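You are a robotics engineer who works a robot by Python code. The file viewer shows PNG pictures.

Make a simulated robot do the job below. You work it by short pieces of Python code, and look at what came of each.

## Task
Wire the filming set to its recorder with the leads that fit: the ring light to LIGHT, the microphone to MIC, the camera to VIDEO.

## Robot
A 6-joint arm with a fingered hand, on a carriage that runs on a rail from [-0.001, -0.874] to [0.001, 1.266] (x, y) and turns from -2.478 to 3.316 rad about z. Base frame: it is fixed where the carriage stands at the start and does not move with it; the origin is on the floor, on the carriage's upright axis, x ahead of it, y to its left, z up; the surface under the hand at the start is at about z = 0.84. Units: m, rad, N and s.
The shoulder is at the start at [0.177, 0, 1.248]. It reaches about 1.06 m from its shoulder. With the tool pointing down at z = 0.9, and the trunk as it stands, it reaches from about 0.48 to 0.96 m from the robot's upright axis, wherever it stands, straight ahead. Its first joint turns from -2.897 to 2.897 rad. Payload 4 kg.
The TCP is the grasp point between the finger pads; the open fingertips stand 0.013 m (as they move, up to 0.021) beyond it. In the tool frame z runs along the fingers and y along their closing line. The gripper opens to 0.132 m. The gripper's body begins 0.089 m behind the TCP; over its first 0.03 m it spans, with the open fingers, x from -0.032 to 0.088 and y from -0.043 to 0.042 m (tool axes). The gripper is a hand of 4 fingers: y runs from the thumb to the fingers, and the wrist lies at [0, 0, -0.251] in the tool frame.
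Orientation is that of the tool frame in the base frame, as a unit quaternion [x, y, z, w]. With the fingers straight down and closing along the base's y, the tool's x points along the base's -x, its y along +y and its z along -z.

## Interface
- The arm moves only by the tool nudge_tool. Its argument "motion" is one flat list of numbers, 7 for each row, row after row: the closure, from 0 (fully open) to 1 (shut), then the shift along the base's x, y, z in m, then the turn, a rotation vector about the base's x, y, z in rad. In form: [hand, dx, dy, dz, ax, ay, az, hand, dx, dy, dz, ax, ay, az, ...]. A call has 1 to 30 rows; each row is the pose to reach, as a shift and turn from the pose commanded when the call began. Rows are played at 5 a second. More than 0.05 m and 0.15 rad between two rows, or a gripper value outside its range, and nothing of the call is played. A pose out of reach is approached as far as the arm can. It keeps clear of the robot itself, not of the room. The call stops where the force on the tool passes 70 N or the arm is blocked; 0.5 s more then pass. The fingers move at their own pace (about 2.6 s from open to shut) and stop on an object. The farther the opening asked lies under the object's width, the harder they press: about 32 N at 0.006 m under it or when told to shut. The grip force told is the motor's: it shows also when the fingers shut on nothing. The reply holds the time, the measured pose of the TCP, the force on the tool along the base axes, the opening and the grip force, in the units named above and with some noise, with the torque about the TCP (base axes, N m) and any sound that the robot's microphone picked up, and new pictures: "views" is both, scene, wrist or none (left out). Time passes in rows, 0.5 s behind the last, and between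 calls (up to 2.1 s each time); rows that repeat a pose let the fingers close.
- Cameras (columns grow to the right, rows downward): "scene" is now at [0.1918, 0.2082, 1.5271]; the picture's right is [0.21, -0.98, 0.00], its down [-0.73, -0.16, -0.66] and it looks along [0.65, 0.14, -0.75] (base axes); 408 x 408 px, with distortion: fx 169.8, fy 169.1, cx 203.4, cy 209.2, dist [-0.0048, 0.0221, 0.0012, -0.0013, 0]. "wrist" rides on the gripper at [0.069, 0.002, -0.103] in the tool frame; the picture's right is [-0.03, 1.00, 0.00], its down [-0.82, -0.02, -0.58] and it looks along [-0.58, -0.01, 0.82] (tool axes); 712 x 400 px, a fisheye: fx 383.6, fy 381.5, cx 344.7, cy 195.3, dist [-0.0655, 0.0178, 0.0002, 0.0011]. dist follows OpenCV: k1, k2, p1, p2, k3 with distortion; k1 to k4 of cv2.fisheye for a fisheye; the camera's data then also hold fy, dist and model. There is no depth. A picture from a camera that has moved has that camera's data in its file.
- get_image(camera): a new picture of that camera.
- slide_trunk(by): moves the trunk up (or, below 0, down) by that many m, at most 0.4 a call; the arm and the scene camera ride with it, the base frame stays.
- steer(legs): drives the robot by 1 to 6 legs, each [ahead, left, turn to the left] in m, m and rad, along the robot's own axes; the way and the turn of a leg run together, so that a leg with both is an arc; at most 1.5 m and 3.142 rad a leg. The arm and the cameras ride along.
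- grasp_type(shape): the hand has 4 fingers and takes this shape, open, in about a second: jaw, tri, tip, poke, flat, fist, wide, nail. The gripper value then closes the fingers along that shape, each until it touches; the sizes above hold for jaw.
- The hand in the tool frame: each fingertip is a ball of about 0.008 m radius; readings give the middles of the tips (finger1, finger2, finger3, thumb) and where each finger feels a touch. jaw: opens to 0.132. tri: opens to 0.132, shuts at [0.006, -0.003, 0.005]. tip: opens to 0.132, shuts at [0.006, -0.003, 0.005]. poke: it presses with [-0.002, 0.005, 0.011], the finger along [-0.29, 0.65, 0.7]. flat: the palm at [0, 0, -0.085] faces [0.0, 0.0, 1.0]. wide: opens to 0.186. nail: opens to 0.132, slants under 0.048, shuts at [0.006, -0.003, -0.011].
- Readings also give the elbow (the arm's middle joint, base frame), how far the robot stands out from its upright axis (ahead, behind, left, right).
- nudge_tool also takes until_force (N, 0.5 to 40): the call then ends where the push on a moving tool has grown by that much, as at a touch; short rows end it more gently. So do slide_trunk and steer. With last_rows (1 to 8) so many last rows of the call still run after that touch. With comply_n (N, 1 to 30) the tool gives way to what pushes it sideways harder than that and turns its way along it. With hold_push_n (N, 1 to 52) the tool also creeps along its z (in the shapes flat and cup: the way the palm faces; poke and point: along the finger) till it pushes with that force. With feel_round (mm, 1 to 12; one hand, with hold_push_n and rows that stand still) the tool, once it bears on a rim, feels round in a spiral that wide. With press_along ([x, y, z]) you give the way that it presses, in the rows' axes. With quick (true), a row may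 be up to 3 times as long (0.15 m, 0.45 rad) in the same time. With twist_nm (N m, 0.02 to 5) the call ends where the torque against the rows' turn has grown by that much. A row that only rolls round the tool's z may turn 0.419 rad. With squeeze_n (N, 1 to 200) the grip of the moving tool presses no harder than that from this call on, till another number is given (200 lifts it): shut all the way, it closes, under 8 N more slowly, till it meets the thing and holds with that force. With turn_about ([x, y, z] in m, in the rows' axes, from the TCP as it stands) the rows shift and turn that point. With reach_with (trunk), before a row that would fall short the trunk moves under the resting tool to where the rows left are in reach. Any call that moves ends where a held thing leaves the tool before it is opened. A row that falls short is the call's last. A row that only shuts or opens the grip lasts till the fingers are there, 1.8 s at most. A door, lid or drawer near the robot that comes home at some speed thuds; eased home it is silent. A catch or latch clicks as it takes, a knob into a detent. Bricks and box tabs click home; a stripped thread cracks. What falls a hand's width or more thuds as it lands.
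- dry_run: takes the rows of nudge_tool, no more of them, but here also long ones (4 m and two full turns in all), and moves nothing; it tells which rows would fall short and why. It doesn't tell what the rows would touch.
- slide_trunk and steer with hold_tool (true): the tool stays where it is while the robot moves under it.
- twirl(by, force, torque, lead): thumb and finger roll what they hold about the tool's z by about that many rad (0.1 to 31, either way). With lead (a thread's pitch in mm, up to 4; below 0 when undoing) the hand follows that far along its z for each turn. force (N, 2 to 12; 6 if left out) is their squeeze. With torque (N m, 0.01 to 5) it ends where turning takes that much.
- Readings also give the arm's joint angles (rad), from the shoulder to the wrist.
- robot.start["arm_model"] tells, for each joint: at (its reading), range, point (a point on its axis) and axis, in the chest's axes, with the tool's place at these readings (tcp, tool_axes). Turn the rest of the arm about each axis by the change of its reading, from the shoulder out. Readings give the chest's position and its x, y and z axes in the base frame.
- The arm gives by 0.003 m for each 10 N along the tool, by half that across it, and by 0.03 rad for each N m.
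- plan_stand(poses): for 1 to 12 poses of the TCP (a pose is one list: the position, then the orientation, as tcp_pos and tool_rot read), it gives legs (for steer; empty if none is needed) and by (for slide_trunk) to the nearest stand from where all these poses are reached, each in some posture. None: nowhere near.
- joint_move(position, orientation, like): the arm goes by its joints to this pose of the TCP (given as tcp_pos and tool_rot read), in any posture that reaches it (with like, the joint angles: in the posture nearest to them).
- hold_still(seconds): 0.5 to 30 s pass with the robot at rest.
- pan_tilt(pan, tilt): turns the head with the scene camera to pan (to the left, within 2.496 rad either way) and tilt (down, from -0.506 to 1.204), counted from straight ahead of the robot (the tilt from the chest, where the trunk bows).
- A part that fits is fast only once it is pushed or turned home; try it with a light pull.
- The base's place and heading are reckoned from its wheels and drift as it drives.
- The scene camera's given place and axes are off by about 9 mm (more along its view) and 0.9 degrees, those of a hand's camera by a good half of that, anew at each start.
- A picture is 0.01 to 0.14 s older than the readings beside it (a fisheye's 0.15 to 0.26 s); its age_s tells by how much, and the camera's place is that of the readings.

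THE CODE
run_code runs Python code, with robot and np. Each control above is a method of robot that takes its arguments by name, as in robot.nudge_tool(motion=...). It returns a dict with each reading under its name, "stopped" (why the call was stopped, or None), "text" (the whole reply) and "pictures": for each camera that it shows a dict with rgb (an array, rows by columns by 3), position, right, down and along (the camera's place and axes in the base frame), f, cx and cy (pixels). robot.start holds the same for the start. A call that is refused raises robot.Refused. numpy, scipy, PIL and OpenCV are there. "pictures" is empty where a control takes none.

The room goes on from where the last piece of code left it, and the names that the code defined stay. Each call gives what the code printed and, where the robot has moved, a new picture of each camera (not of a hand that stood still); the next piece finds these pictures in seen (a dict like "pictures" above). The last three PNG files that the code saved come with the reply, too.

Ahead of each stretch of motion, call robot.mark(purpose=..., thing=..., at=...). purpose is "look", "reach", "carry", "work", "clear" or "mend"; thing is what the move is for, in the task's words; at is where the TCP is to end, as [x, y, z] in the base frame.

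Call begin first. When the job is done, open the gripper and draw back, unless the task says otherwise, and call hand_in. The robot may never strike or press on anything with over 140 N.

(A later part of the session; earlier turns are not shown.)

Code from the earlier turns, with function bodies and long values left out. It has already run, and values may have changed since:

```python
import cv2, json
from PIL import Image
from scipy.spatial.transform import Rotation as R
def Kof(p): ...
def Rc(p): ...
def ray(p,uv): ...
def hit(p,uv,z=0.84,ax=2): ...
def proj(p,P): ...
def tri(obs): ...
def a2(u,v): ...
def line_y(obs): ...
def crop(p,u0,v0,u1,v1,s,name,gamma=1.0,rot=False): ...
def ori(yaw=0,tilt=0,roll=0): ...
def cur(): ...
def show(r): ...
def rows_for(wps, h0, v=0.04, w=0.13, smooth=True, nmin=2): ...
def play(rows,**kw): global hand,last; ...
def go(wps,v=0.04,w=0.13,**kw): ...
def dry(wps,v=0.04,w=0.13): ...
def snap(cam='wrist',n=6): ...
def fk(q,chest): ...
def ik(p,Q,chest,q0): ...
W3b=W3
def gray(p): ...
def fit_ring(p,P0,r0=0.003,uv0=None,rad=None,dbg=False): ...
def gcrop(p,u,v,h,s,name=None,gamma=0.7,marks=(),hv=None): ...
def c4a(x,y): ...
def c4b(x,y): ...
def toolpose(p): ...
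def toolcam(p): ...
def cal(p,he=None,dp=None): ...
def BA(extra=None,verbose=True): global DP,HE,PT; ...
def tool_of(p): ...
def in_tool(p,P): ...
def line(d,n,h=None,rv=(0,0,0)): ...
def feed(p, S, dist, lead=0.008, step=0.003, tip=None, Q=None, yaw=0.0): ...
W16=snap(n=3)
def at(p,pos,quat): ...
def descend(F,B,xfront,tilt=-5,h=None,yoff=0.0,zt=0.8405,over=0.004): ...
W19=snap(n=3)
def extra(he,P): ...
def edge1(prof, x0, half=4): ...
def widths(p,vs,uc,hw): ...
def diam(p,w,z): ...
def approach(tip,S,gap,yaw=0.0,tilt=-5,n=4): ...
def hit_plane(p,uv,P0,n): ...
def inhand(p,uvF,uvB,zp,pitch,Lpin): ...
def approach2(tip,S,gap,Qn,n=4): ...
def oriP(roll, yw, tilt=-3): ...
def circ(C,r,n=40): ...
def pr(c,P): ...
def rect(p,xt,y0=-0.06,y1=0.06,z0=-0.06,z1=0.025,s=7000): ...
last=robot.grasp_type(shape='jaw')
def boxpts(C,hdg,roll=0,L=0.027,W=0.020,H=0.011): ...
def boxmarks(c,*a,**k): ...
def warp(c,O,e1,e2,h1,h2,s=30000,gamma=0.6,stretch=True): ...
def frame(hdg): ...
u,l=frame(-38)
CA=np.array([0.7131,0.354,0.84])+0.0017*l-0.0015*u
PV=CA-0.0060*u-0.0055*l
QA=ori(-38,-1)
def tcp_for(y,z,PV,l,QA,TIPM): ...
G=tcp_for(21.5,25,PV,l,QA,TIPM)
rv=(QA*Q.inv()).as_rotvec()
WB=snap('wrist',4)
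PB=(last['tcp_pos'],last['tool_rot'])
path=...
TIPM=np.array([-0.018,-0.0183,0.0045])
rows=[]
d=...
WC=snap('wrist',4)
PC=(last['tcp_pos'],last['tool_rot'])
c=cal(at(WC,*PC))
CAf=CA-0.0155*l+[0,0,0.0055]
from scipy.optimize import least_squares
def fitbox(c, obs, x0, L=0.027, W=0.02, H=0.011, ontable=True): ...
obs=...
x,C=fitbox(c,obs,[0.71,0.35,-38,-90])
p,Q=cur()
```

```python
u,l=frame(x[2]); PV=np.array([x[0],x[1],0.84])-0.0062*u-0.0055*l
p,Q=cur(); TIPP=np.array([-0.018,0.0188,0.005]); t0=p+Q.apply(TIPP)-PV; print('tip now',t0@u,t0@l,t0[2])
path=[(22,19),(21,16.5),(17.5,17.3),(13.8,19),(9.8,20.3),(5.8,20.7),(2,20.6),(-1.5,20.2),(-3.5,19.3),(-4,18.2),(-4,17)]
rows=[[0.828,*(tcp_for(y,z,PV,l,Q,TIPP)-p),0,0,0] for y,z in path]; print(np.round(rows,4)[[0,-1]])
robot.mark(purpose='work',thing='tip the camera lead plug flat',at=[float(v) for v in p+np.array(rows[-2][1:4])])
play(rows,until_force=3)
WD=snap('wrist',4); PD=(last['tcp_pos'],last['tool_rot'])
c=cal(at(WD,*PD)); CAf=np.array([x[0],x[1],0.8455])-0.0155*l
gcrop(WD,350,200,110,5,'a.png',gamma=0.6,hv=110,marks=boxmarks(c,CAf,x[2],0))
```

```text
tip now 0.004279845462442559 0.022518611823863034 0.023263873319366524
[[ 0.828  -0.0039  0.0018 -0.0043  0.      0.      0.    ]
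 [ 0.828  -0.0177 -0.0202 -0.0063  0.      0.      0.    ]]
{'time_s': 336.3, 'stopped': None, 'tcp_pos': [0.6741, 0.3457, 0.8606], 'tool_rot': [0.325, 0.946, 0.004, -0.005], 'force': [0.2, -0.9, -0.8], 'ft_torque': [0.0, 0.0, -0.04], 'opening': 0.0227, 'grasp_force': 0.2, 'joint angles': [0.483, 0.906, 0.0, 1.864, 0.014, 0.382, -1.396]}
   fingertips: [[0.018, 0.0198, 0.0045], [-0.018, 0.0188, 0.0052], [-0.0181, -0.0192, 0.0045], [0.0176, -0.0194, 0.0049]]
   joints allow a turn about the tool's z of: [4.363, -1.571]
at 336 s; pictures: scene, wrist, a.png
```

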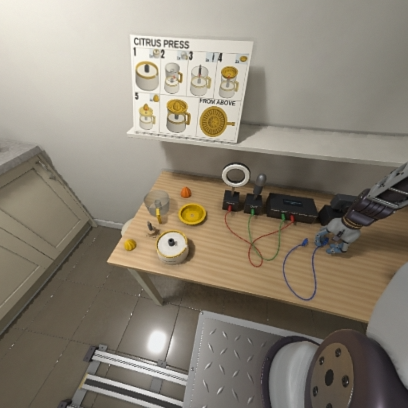

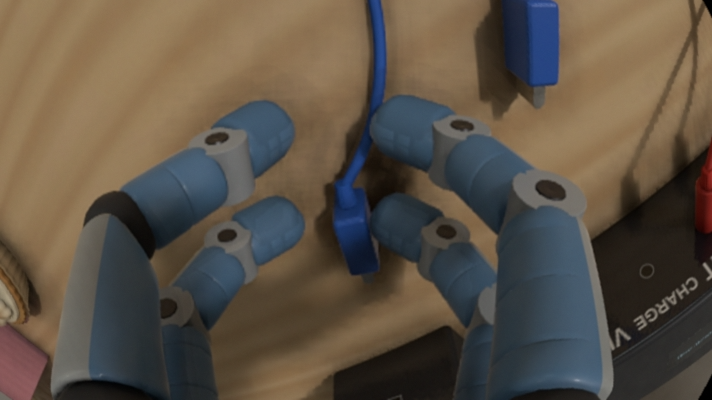

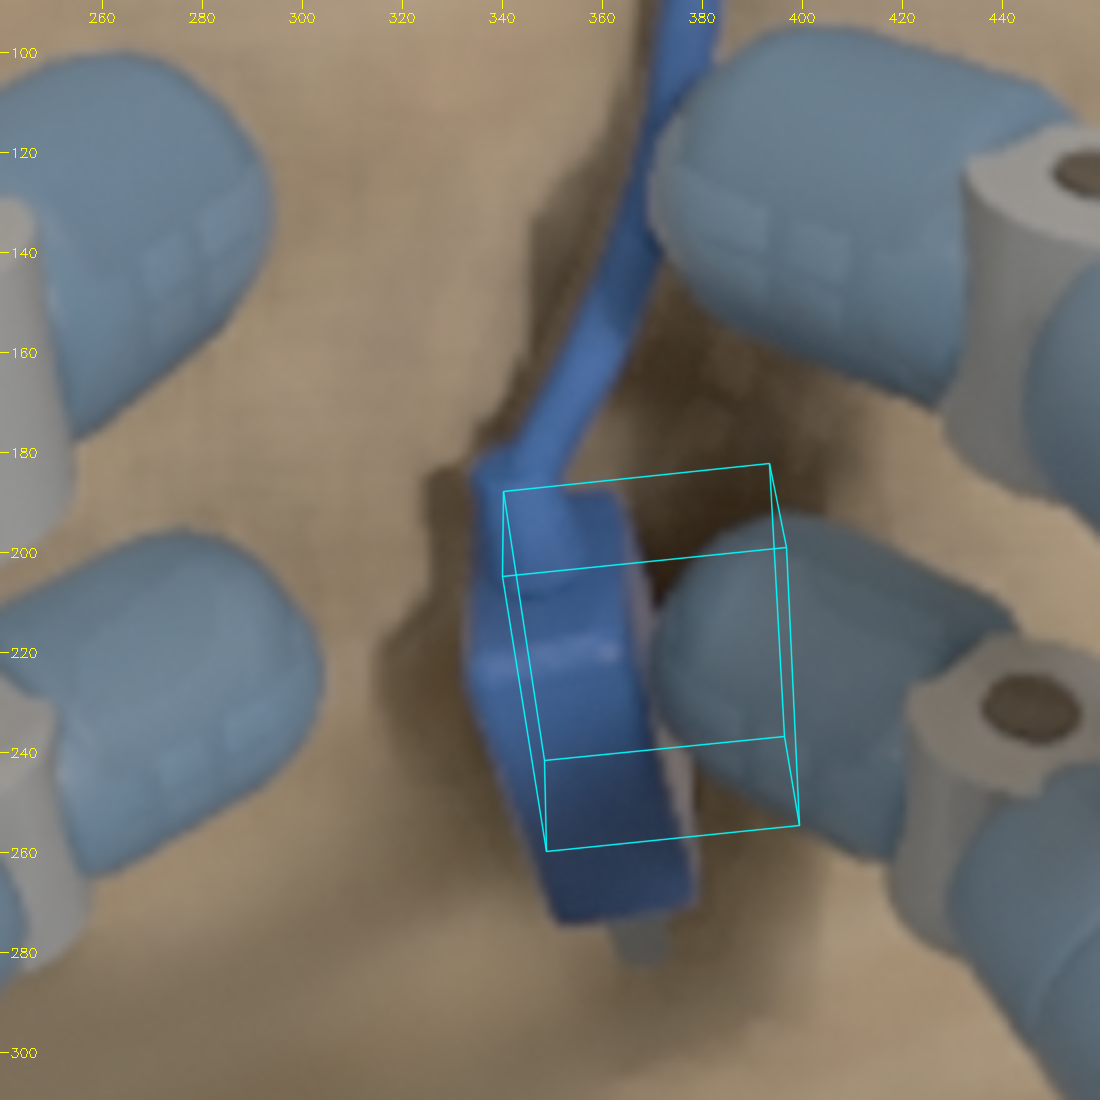

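```python
p,Q=cur(); u,l=frame(-25); Qn=ori(-25,-1)
mid=p+Q.apply([-0.018,0,0.005]); midn=mid+0.006*l+[0,0,0.0165]
G=midn-Qn.apply([-0.018,0,0.005])
robot.mark(purpose='mend',thing='tip the camera lead plug flat',at=[float(v) for v in G])
d=G-p; rv=(Qn*Q.inv()).as_rotvec()
play([[0.828,*(d*f),*(rv*g)] for f,g in [(0.3,0.1),(0.7,0.45),(0.92,0.8),(1,1)]])
WE=snap('wrist',5); PE=(last['tcp_pos'],last['tool_rot'])
gcrop(WE,335,200,55,8,'a.png',gamma=0.6,hv=80)
```

```text
{'time_s': 337.5, 'stopped': None, 'tcp_pos': [0.6744, 0.3461, 0.8786], 'tool_rot': [0.218, 0.976, 0.003, -0.01], 'force': [-1.3, 0.0, -1.3], 'ft_torque': [-0.02, 0.01, 0.01], 'opening': 0.0227, 'grasp_force': 0.1, 'joint angles': [0.48, 0.873, 0.0, 1.868, 0.003, 0.422, -1.607]}
   fingertips: [[0.018, 0.0198, 0.0045], [-0.018, 0.0188, 0.0052], [-0.0181, -0.0192, 0.0045], [0.0176, -0.0194, 0.0049]]
   joints allow a turn about the tool's z of: [4.538, -1.396]
at 338 s; pictures: scene, wrist, a.png
```

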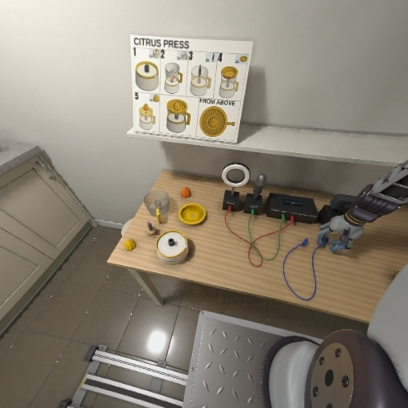

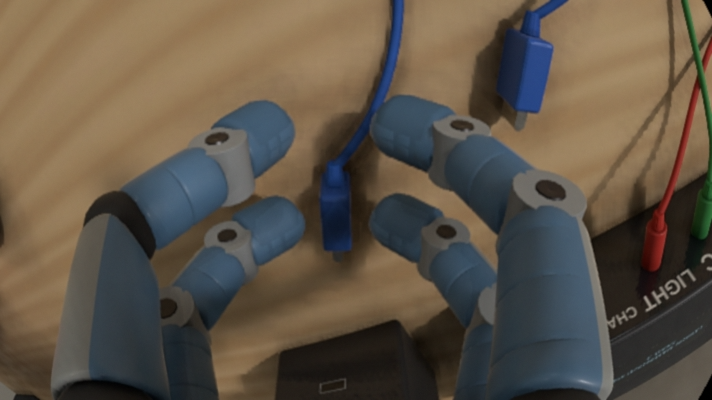

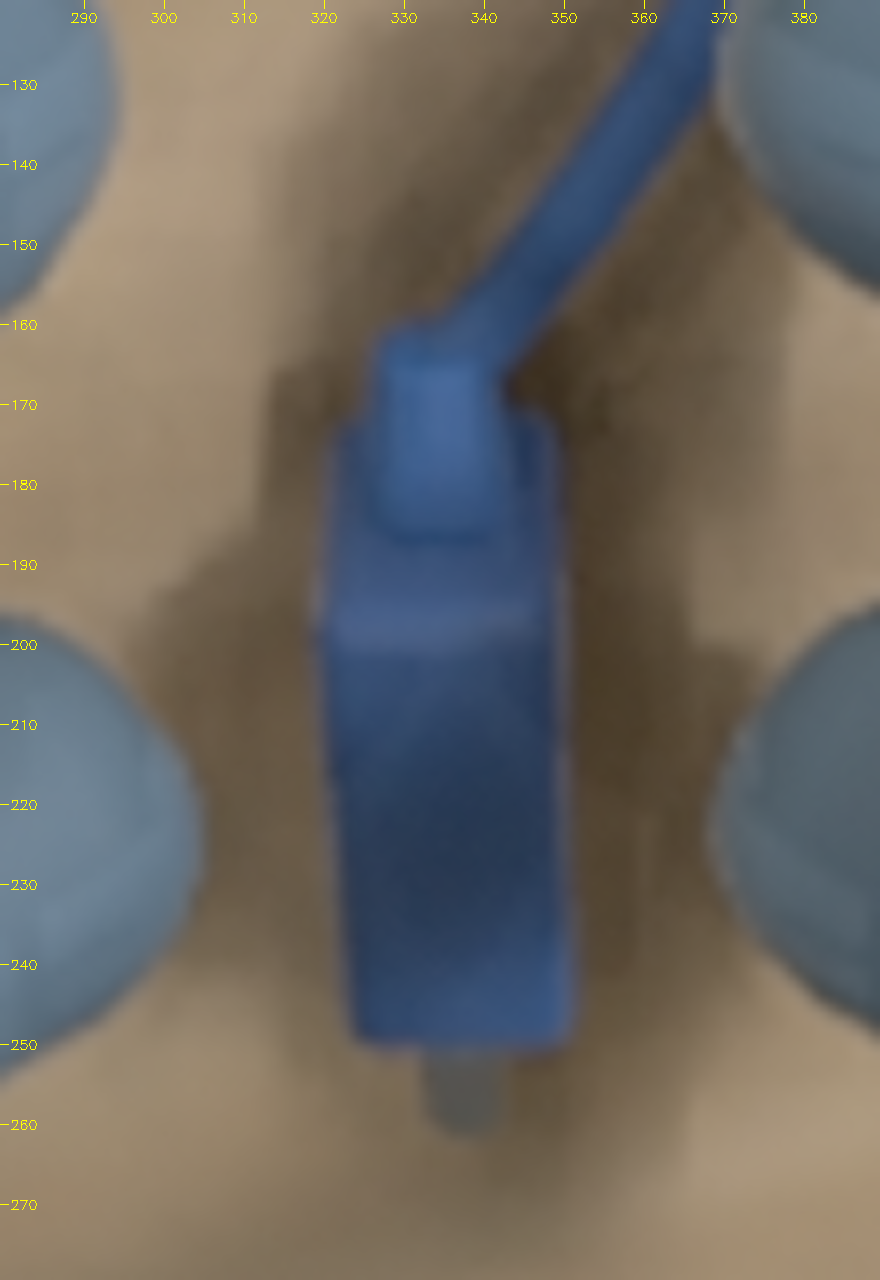

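```python
c=cal(at(WE,*PE))
obs=[((-1,-1,-1),(319,198)),((-1,-1,1),(350,197.5)),((1,-1,-1),(323.3,250.8)),((1,-1,1),(351.8,250.3)),((-1,1,1),(349,170.5)),((-1,1,-1),(321.3,171.5))]
x,C=fitbox(c,obs,[0.70,0.335,-25,-90])
p,Q=cur(); print(Q.inv().apply(C-p))
r=least_squares(lambda y: np.concatenate([proj(c,np.array([y[0],y[1],0.84+y[4]/2])+(R.from_euler('z',y[2],degrees=True)*R.from_euler('x',-90,degrees=True)).apply(np.array(s)*[y[3]/2,y[4]/2,y[5]/2]))-uv for s,uv in obs]),[x[0],x[1],x[2],0.027,0.02,0.011],x_scale=[.001,.001,1,.001,.001,.001]); print(r.x.round(4),r.fun.round(1))
print('OUT',hit(c,(333,386.5),0.877))
```

```text
[  0.6999   0.3331 -24.6683 -90.4676] 1.1
[-0.0292 -0.001   0.028 ]
[  0.6998   0.3332 -24.4604   0.0266   0.0201   0.0117] [-0.3  0.2 -0.1 -0.2  0.2  0.1 -0.2 -0.1  0.3  0.1  0.1 -0.1]
OUT [0.7923 0.2837 0.877 ]
at 338 s; pictures: none, as the robot has not moved
```

```python
u,l=frame(-24.5); PV=np.array([0.6998,0.3332,0.84])-0.0063*u-0.0056*l
TIPM=np.array([-0.018,-0.0152,0.0048]); p,Q=cur(); QA=Q
path=[(-3,33.5),(3.5,33),(5.6,31.5),(5.6,30),(5.6,28.7),(5.6,27.5),(5.6,26.3),(5.6,25)]
rows=[[0.888,*(tcp_for(y,z,PV,l,Q,TIPM)-p),0,0,0] for y,z in path]; print(np.round(rows,4)[[0,-1]])
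robot.mark(purpose='work',thing='tip the camera lead plug flat',at=[float(v) for v in p+np.array(rows[-3][1:4])])
play(rows,until_force=4)
WF=snap('wrist',4); PF=(last['tcp_pos'],last['tool_rot'])
c=cal(at(WF,*PF)); p,Q=cur(); t0=p+Q.apply(last['fingertips'][2])-PV; print('tip now',t0@u,t0@l,t0[2])
gcrop(WF,320,200,80,6,'a.png',gamma=0.6,hv=100,marks=boxmarks(c,[0.6998,0.3332,0.85],-24.5,90))
```

```text
[[ 0.888   0.0064  0.0033  0.0001  0.      0.      0.    ]
 [ 0.888   0.0099  0.0111 -0.0084  0.      0.      0.    ]]
{'time_s': 339.3, 'stopped': "stopped in row 6: the force on the tool changed by as much as was asked; the commanded pose now lies on the row's line, as far along as the tool got", 'tcp_pos': [0.6844, 0.3579, 0.8761], 'tool_rot': [0.218, 0.976, 0.003, -0.009], 'force': [0.2, -0.2, 1.3], 'ft_torque': [-0.05, -0.03, 0.01], 'opening': 0.0158, 'grasp_force': 0.0, 'joint angles': [0.452, 0.883, 0.0, 1.854, 0.003, 0.424, -1.578]}
   fingertips: [[0.0175, 0.0149, 0.005], [-0.018, 0.0159, 0.0047], [-0.0181, -0.0146, 0.0044], [0.0175, -0.0149, 0.0042]]
   touch: [-, -, [-0.0227, -0.014, 0.0139], -]
   joints allow a turn about the tool's z of: [4.538, -1.396]
   stopped in row 6: the force on the tool changed by as much as was asked; the commanded pose now lies on the row's line, as far along as the tool got
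tip now -0.00011778202614982678 0.006885276324903566 0.03133099931013106
at 339 s; pictures: scene, wrist, a.png
```

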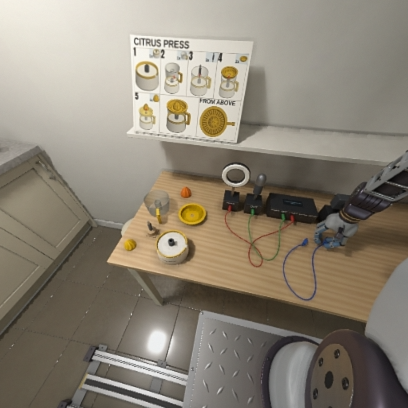

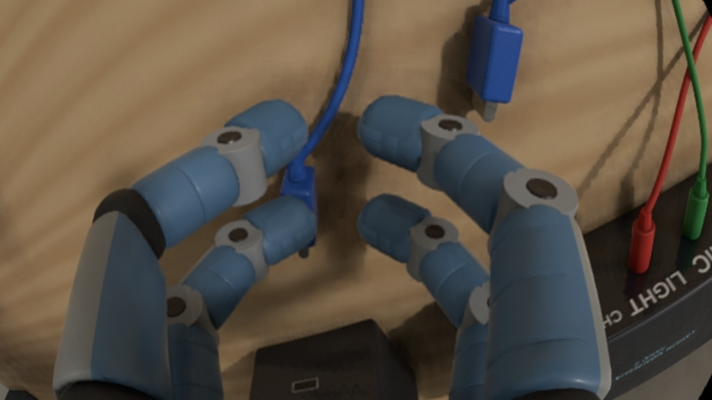

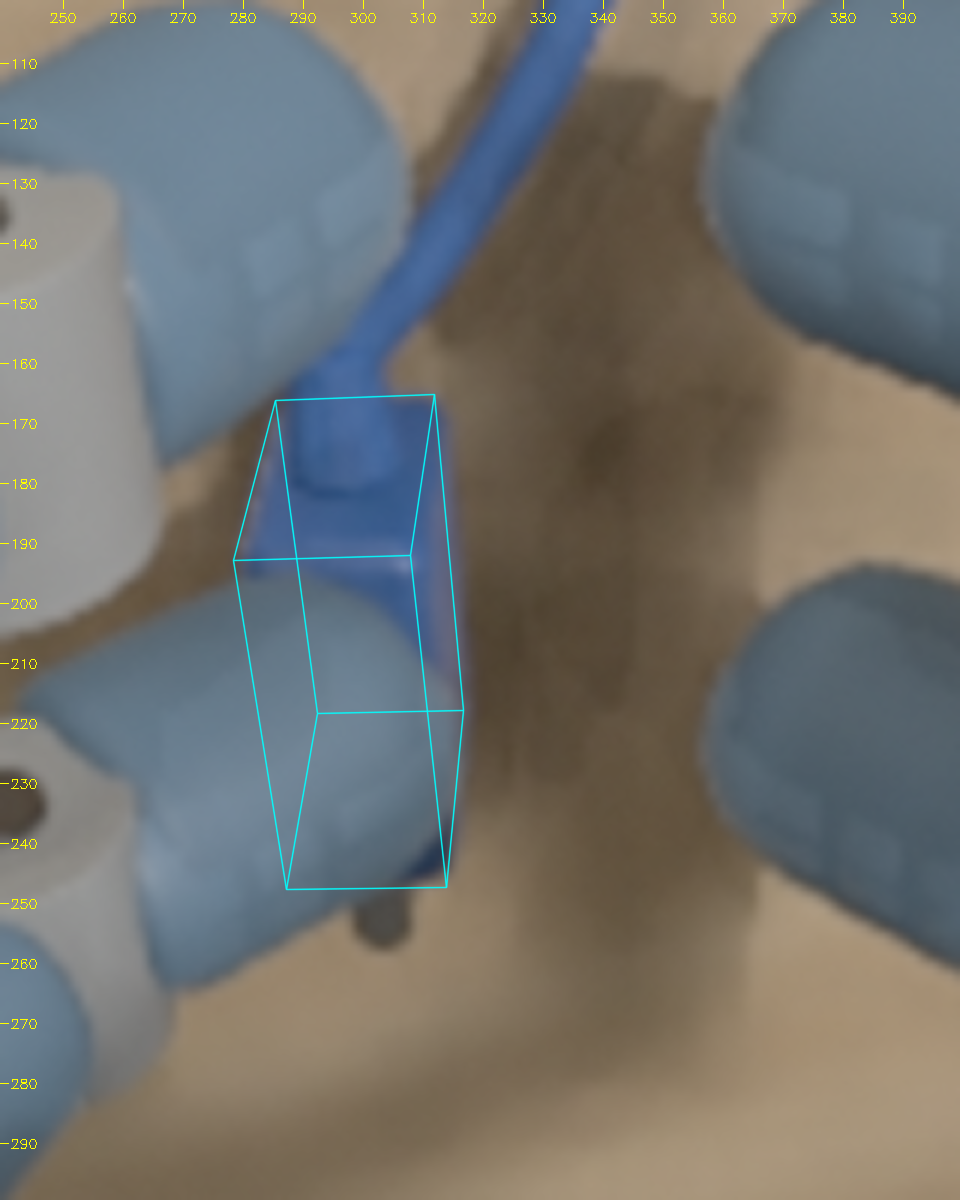

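```python
def rollpath(t0=6.3,r=9.3,H=11.3,W=20.0,n=12):
    out=[]; thc=(H-t0)/r
    for th in np.linspace(0,np.pi/2,n+1):
        Rm=np.array([[np.cos(th),-np.sin(th)],[np.sin(th),np.cos(th)]])
        out.append(Rm@[t0+r*th,W+r] if th<=thc else Rm@[H,W]+r*np.array([-np.sin(thc),np.cos(thc)]))
    out=np.array(out); return (out-out[0])[1:]/1000
rp=rollpath(); print((rp*1000).round(1))
rows=[[0.888,0,0,-0.0005,0,0,0]]*2+[[0.888,*(l*a+[0,0,b-0.0005]),0,0,0] for a,b in rp]; rows+=[rows[-1]]
play(rows,hold_push_n=5)
WG=snap('wrist',4); PG=(last['tcp_pos'],last['tool_rot'])
c=cal(at(WG,*PG))
gcrop(WG,335,210,80,6,'a.png',gamma=0.6,hv=100,marks=boxmarks(c,np.array([0.6998,0.3332,0.8456])-0.0155*l,-24.5,0))
```

```text
[[ -2.7   0.7]
 [ -5.4   1.3]
 [ -8.3   1.6]
 [-11.3   1.7]
 [-14.3   1.4]
 [-17.2   0.8]
 [-20.1  -0.2]
 [-22.7  -1.5]
 [-25.2  -3.2]
 [-27.5  -5.2]
 [-29.4  -7.5]
 [-31.1 -10. ]]
{'time_s': 342.6, 'stopped': None, 'tcp_pos': [0.6712, 0.3295, 0.8551], 'tool_rot': [0.218, 0.976, 0.005, -0.011], 'force': [-0.8, 2.3, 8.2], 'ft_torque': [0.18, 0.05, -0.01], 'opening': 0.0162, 'grasp_force': 0.1, 'joint angles': [0.511, 0.927, 0.0, 1.834, 0.01, 0.401, -1.644]}
   fingertips: [[0.0176, 0.0152, 0.0057], [-0.018, 0.0159, 0.0047], [-0.0173, -0.0159, 0.005], [0.0175, -0.0149, 0.0042]]
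   joints allow a turn about the tool's z of: [4.538, -1.396]
at 343 s; pictures: scene, wrist, a.png
```

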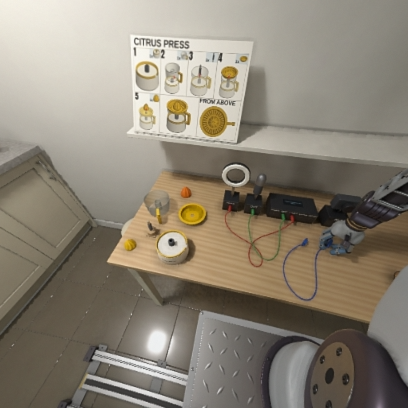

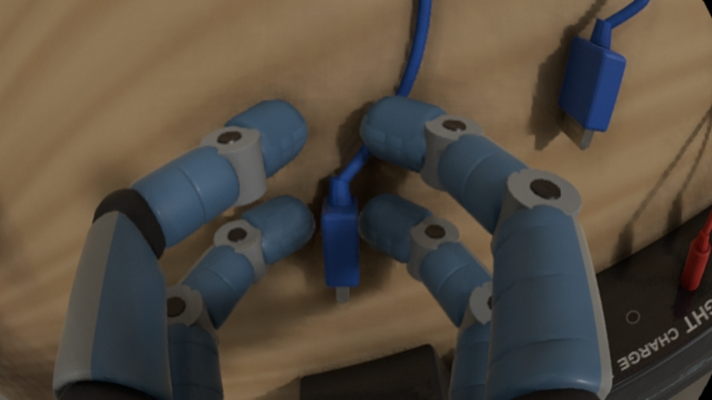

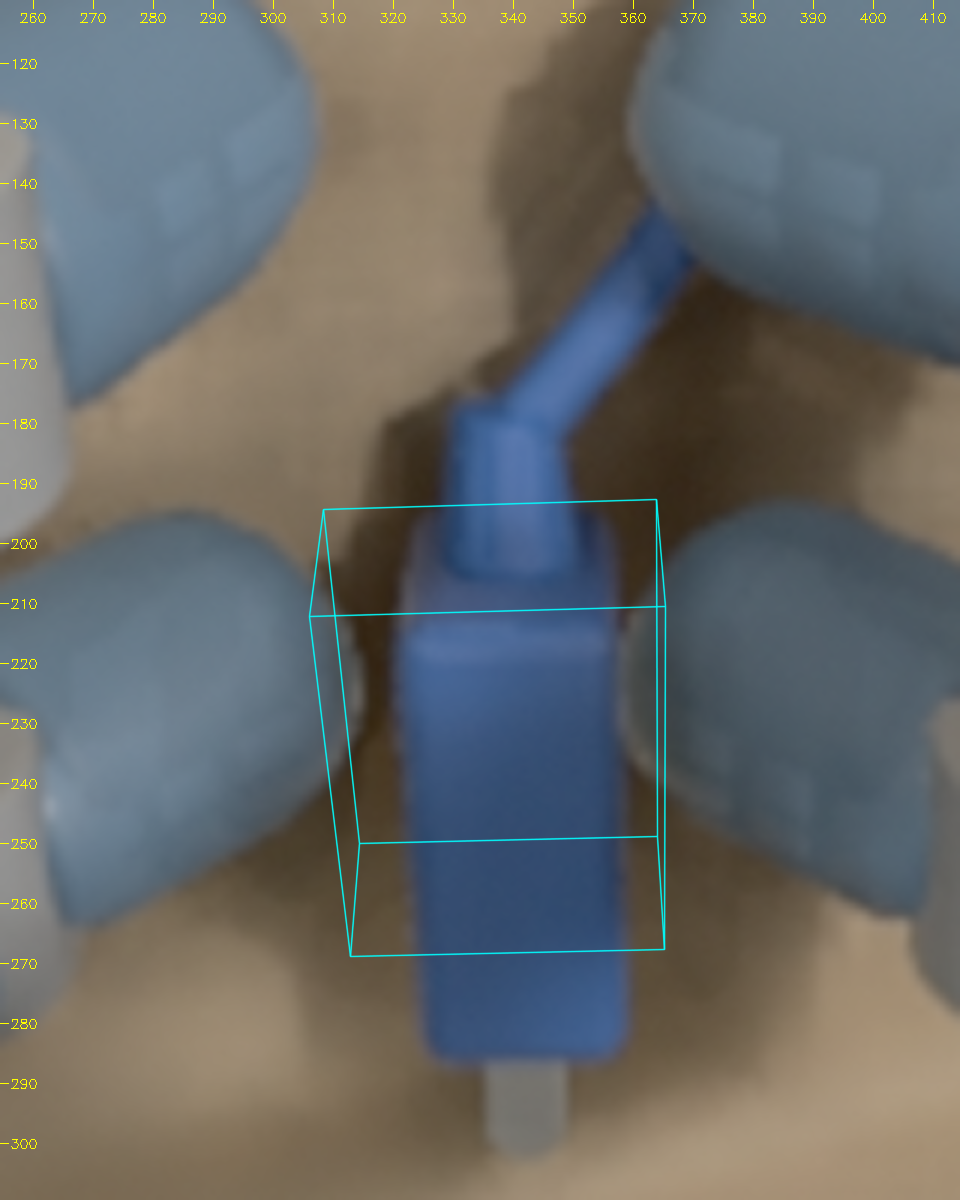

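```python
ims=[gcrop(W3b,585,90,50,6,gamma=0.6,hv=50),gcrop(W16,55,190,50,6,gamma=0.6,hv=50),gcrop(W19,650,60,50,6,gamma=0.6,hv=50)]
Image.fromarray(np.hstack(ims)).save('a.png')
names=['W28','W29','Wx','W30','W31','W32','Wt','T5','T6','T7','T8','c0']
ims=[]
for n in names:
    im=cv2.resize(np.clip(np.asarray(globals()[n]['rgb'],np.float32),0,255).astype(np.uint8),(534,300)).copy(); cv2.putText(im,n,(5,20),0,0.7,(255,255,0),2); ims.append(im)
Image.fromarray(np.vstack([np.hstack(ims[i:i+3]) for i in range(0,12,3)])).save('b.png')
import os,glob; print(sorted(glob.glob('*'))[:100])
```

```text
['a.png', 'b.png', 'c.png', 'now.json', 'pics', 'printed.txt', 's1.png', 'w1.png', 'w2.png']
at 343 s; pictures: a.png, b.png
```

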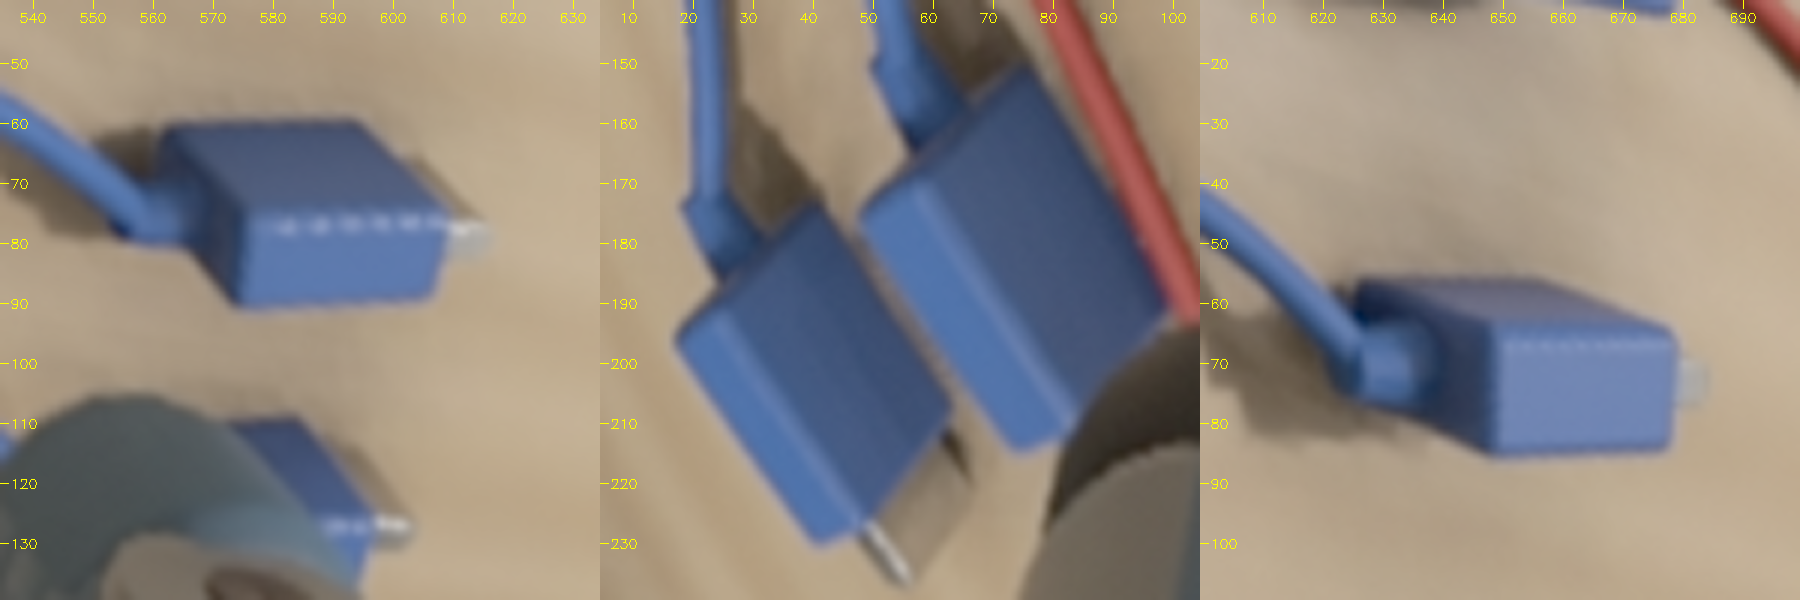

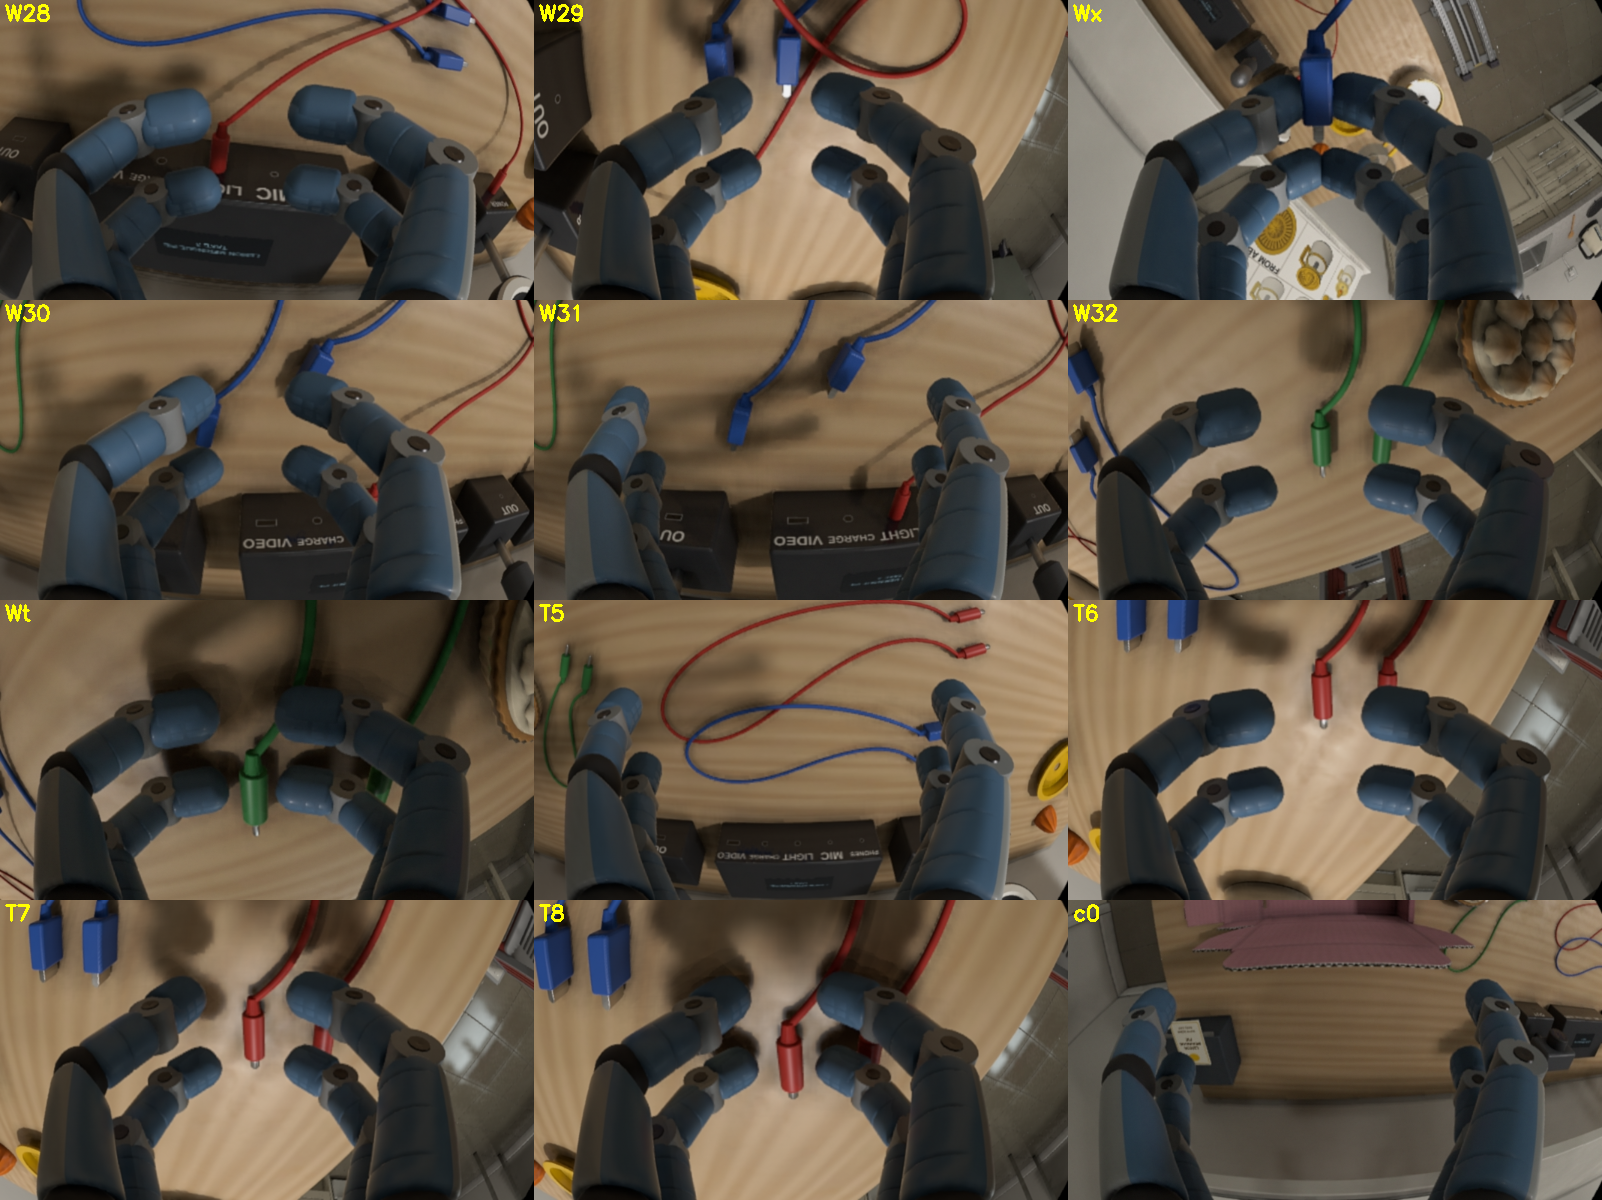

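```python
fs=sorted(glob.glob('pics/*')); print(len(fs)); print(fs[:6],fs[-6:])
```

```text
1222
['pics/000_scene.json', 'pics/000_scene.png', 'pics/000_wrist.json', 'pics/000_wrist.png', 'pics/001_scene.json', 'pics/001_scene.png'] ['pics/641_wrist.json', 'pics/641_wrist.png', 'pics/642_scene.json', 'pics/642_scene.png', 'pics/642_wrist.json', 'pics/642_wrist.png']
at 343 s; pictures: none, as the robot has not moved
```

```python
ws=sorted(glob.glob('pics/*_wrist.png')); ss=sorted(glob.glob('pics/*_scene.png')); print(len(ws),len(ss))
def uniq(fl,th):
    out=[];prev=None
    for f in fl:
        im=cv2.imread(f); s=cv2.resize(im,(89,50),interpolation=cv2.INTER_AREA).astype(float); s/=s.mean()
        if prev is None or np.abs(s-prev).mean()>th: out.append(f); prev=s
    return out
uw=uniq(ws,0.04); print(len(uw),[f[5:8] for f in uw])
```

```text
391 220
79 ['000', '003', '006', '025', '039', '064', '079', '106', '114', '122', '137', '147', '155', '162', '176', '180', '183', '187', '190', '195', '205', '208', '211', '216', '221', '226', '230', '239', '243', '247', '252', '256', '261', '266', '270', '287', '292', '297', '303', '307', '311', '316', '326', '331', '336', '341', '346', '351', '357', '359', '361', '367', '369', '374', '379', '398', '427', '441', '454', '462', '470', '478', '484', '500', '508', '514', '519', '527', '538', '544', '553', '576', '582', '607', '613', '619', '625', '632', '638']
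at 343 s; pictures: none, as the robot has not moved
```

```python
sel=[f for f in uw if 287<=int(f[5:8])<=369]
ims=[]
for f in sel:
    im=cv2.imread(f)[...,::-1]; im=(np.clip(im/255.,0,1)**0.7*255).astype(np.uint8); im=cv2.resize(im,(445,250),interpolation=cv2.INTER_AREA).copy(); cv2.putText(im,f[5:8],(5,20),0,0.7,(255,255,0),2); ims.append(im)
while len(ims)%4: ims.append(np.zeros_like(ims[0]))
Image.fromarray(np.vstack([np.hstack(ims[i:i+4]) for i in range(0,len(ims),4)])).save('a.png')
```

```text
at 343 s; pictures: a.png
```

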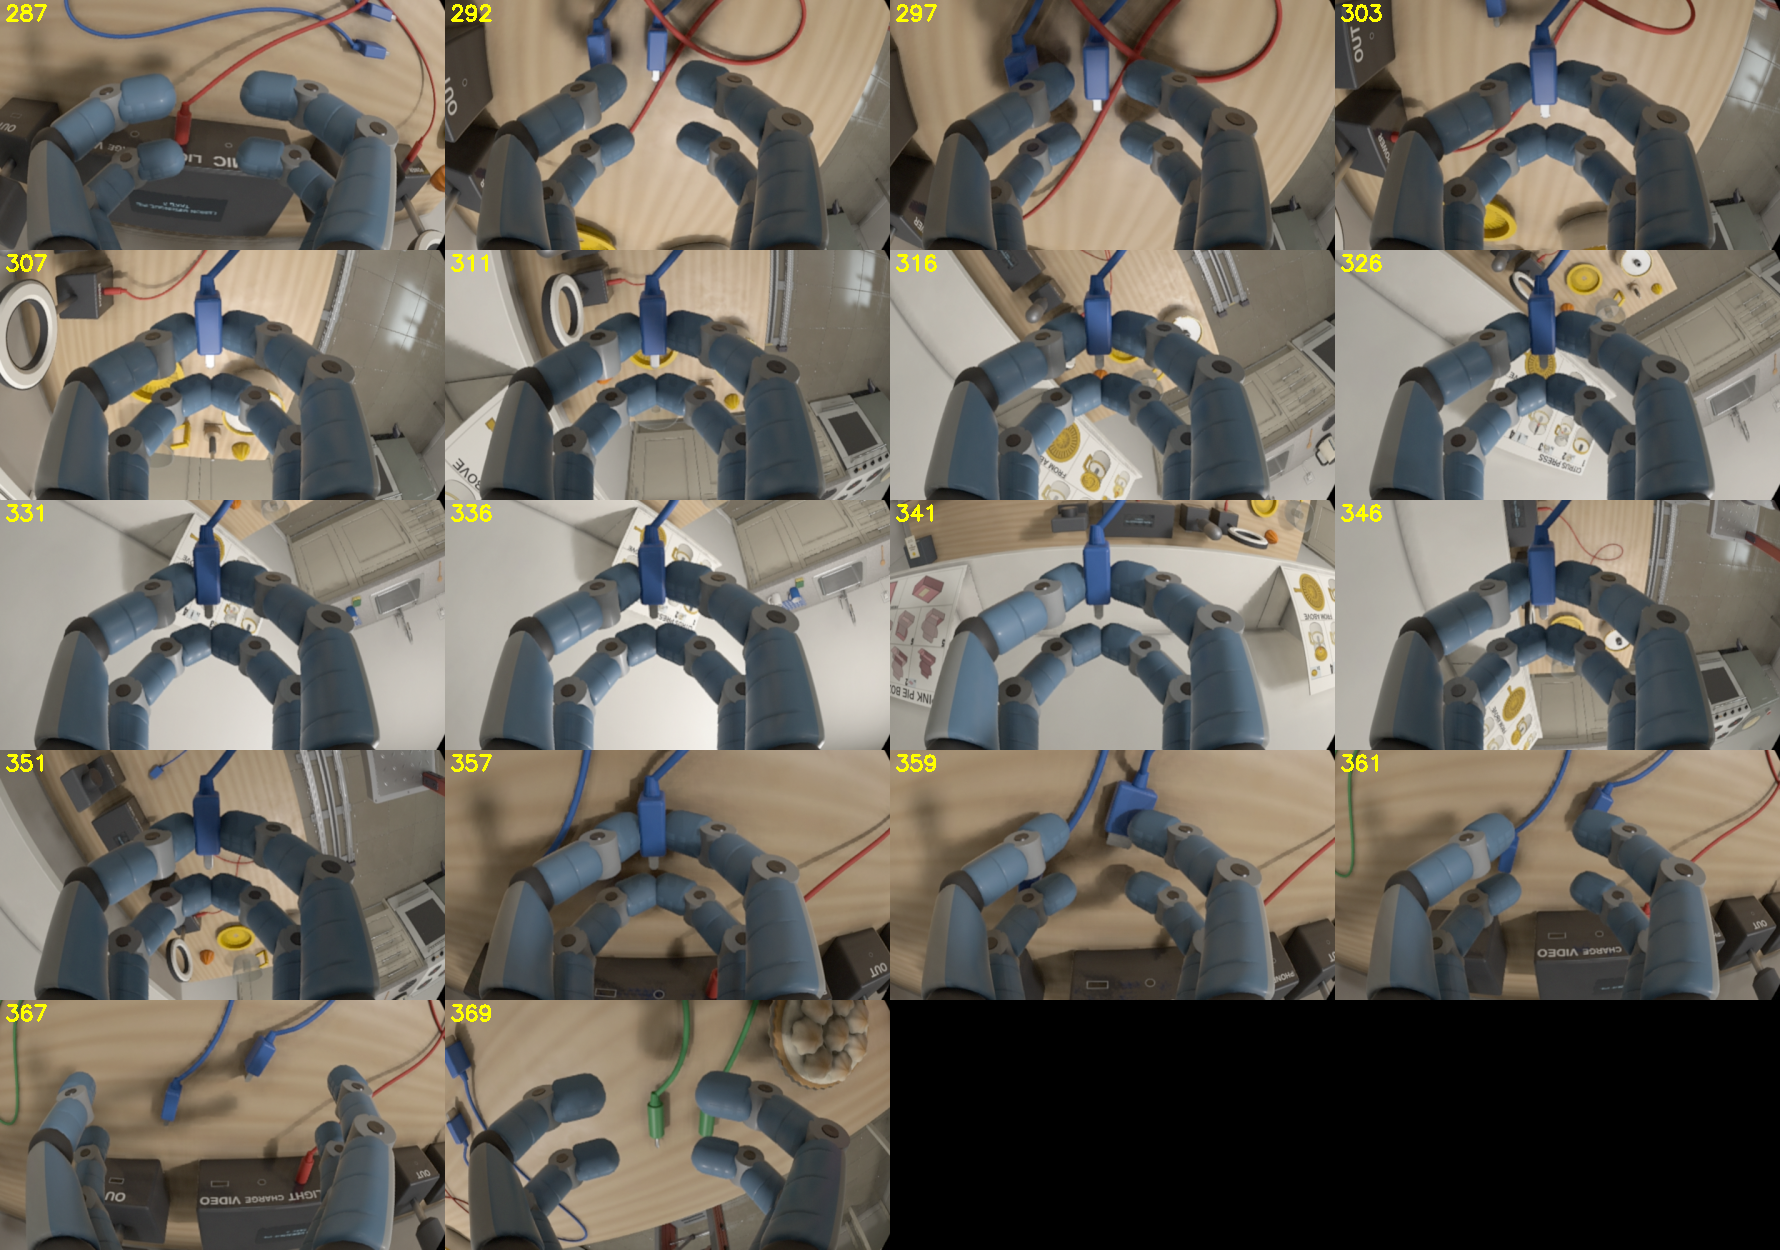

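```python
def ld(n,cam='wrist'): return {'rgb':cv2.imread('pics/%s_%s.png'%(n,cam))[...,::-1]}
Image.fromarray(np.vstack([np.hstack([gcrop(ld('359'),330,110,110,3,gamma=0.6),gcrop(ld('357'),270,110,110,3,gamma=0.6)]),np.hstack([gcrop(ld('351'),265,35,33,10,gamma=0.6),gcrop(ld('297'),240,110,110,3,gamma=0.6)])])).save('a.png')
import json
for n in ['351','357','359','361']:
    j=json.load(open('pics/%s_wrist.json'%n)); print(n,{k:j[k] for k in j if k in('position','along','right')})
print([f[5:8] for f in ss if 335<=int(f[5:8])<=369])
```

```text
351 {'position': [0.5522, 0.3032, 1.3926], 'right': [-0.9313, 0.3641, -0.0059], 'along': [0.2138, 0.5334, -0.8183]}
357 {'position': [0.6197, 0.4371, 0.96], 'right': [0.0309, 0.9995, -0.0032], 'along': [0.5786, -0.0205, -0.8153]}
359 {'position': [0.6205, 0.3999, 0.9702], 'right': [0.0316, 0.9995, -0.0002], 'along': [0.5763, -0.0184, -0.817]}
361 {'position': [0.6084, 0.3878, 1.0311], 'right': [0.03, 0.9996, -0.0028], 'along': [0.5774, -0.0196, -0.8162]}
['335', '336', '339', '340', '341', '344', '345', '346', '349', '350', '351', '355', '356', '357', '363', '364', '367']
at 343 s; pictures: a.png
```

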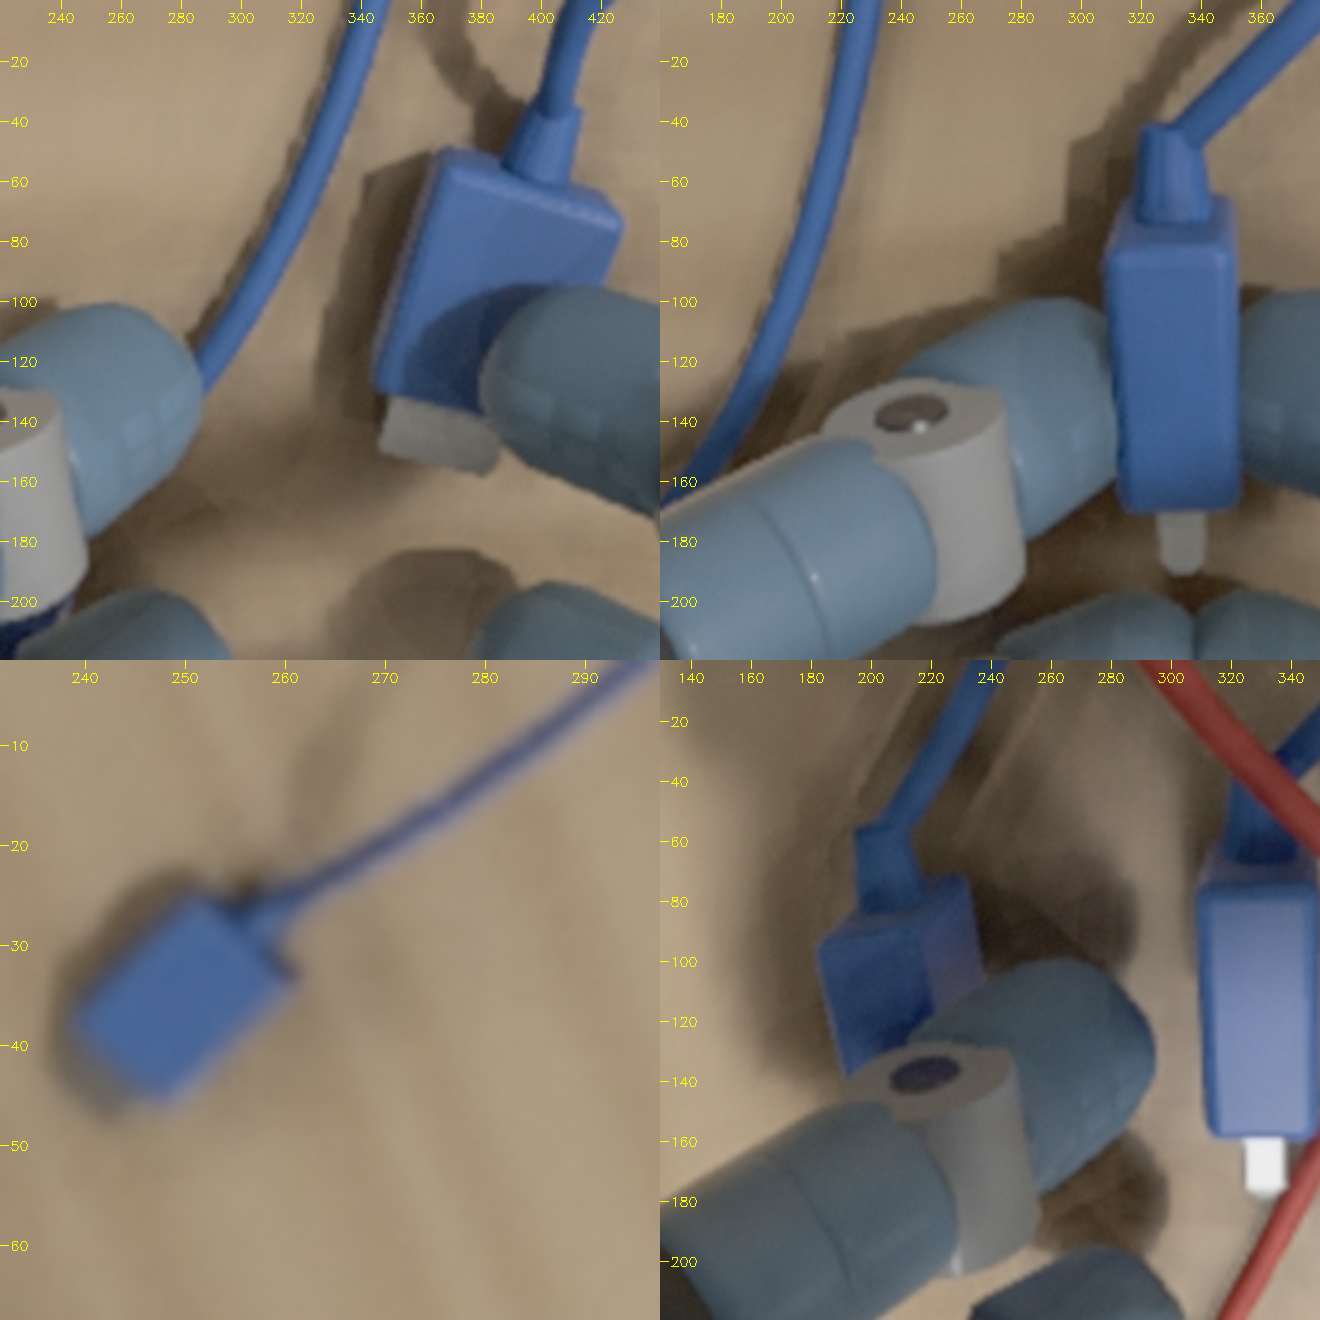

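```python
p,Q=cur()
robot.mark(purpose='mend',thing='tip the camera lead plug flat',at=[float(v) for v in p+[0,0,0.025]])
play([[0.888,0,0,z,0,0,0] for z in (0.007,0.017,0.024,0.027)])
WE=snap('wrist',5); PE=(last['tcp_pos'],last['tool_rot'])
gcrop(WE,335,200,55,8,'a.png',gamma=0.6,hv=80)
```

```text
{'time_s': 344.0, 'stopped': None, 'tcp_pos': [0.6723, 0.3289, 0.8806], 'tool_rot': [0.219, 0.976, 0.003, -0.01], 'force': [-1.7, -1.0, -0.5], 'ft_torque': [-0.01, 0.02, 0.02], 'opening': 0.0153, 'grasp_force': 0.1, 'joint angles': [0.511, 0.876, 0.0, 1.85, 0.002, 0.436, -1.635]}
   fingertips: [[0.0181, 0.0155, 0.0065], [-0.018, 0.0159, 0.0047], [-0.0173, -0.0159, 0.005], [0.0175, -0.0149, 0.0042]]
   joints allow a turn about the tool's z of: [4.538, -1.396]
at 344 s; pictures: scene, wrist, a.png
```

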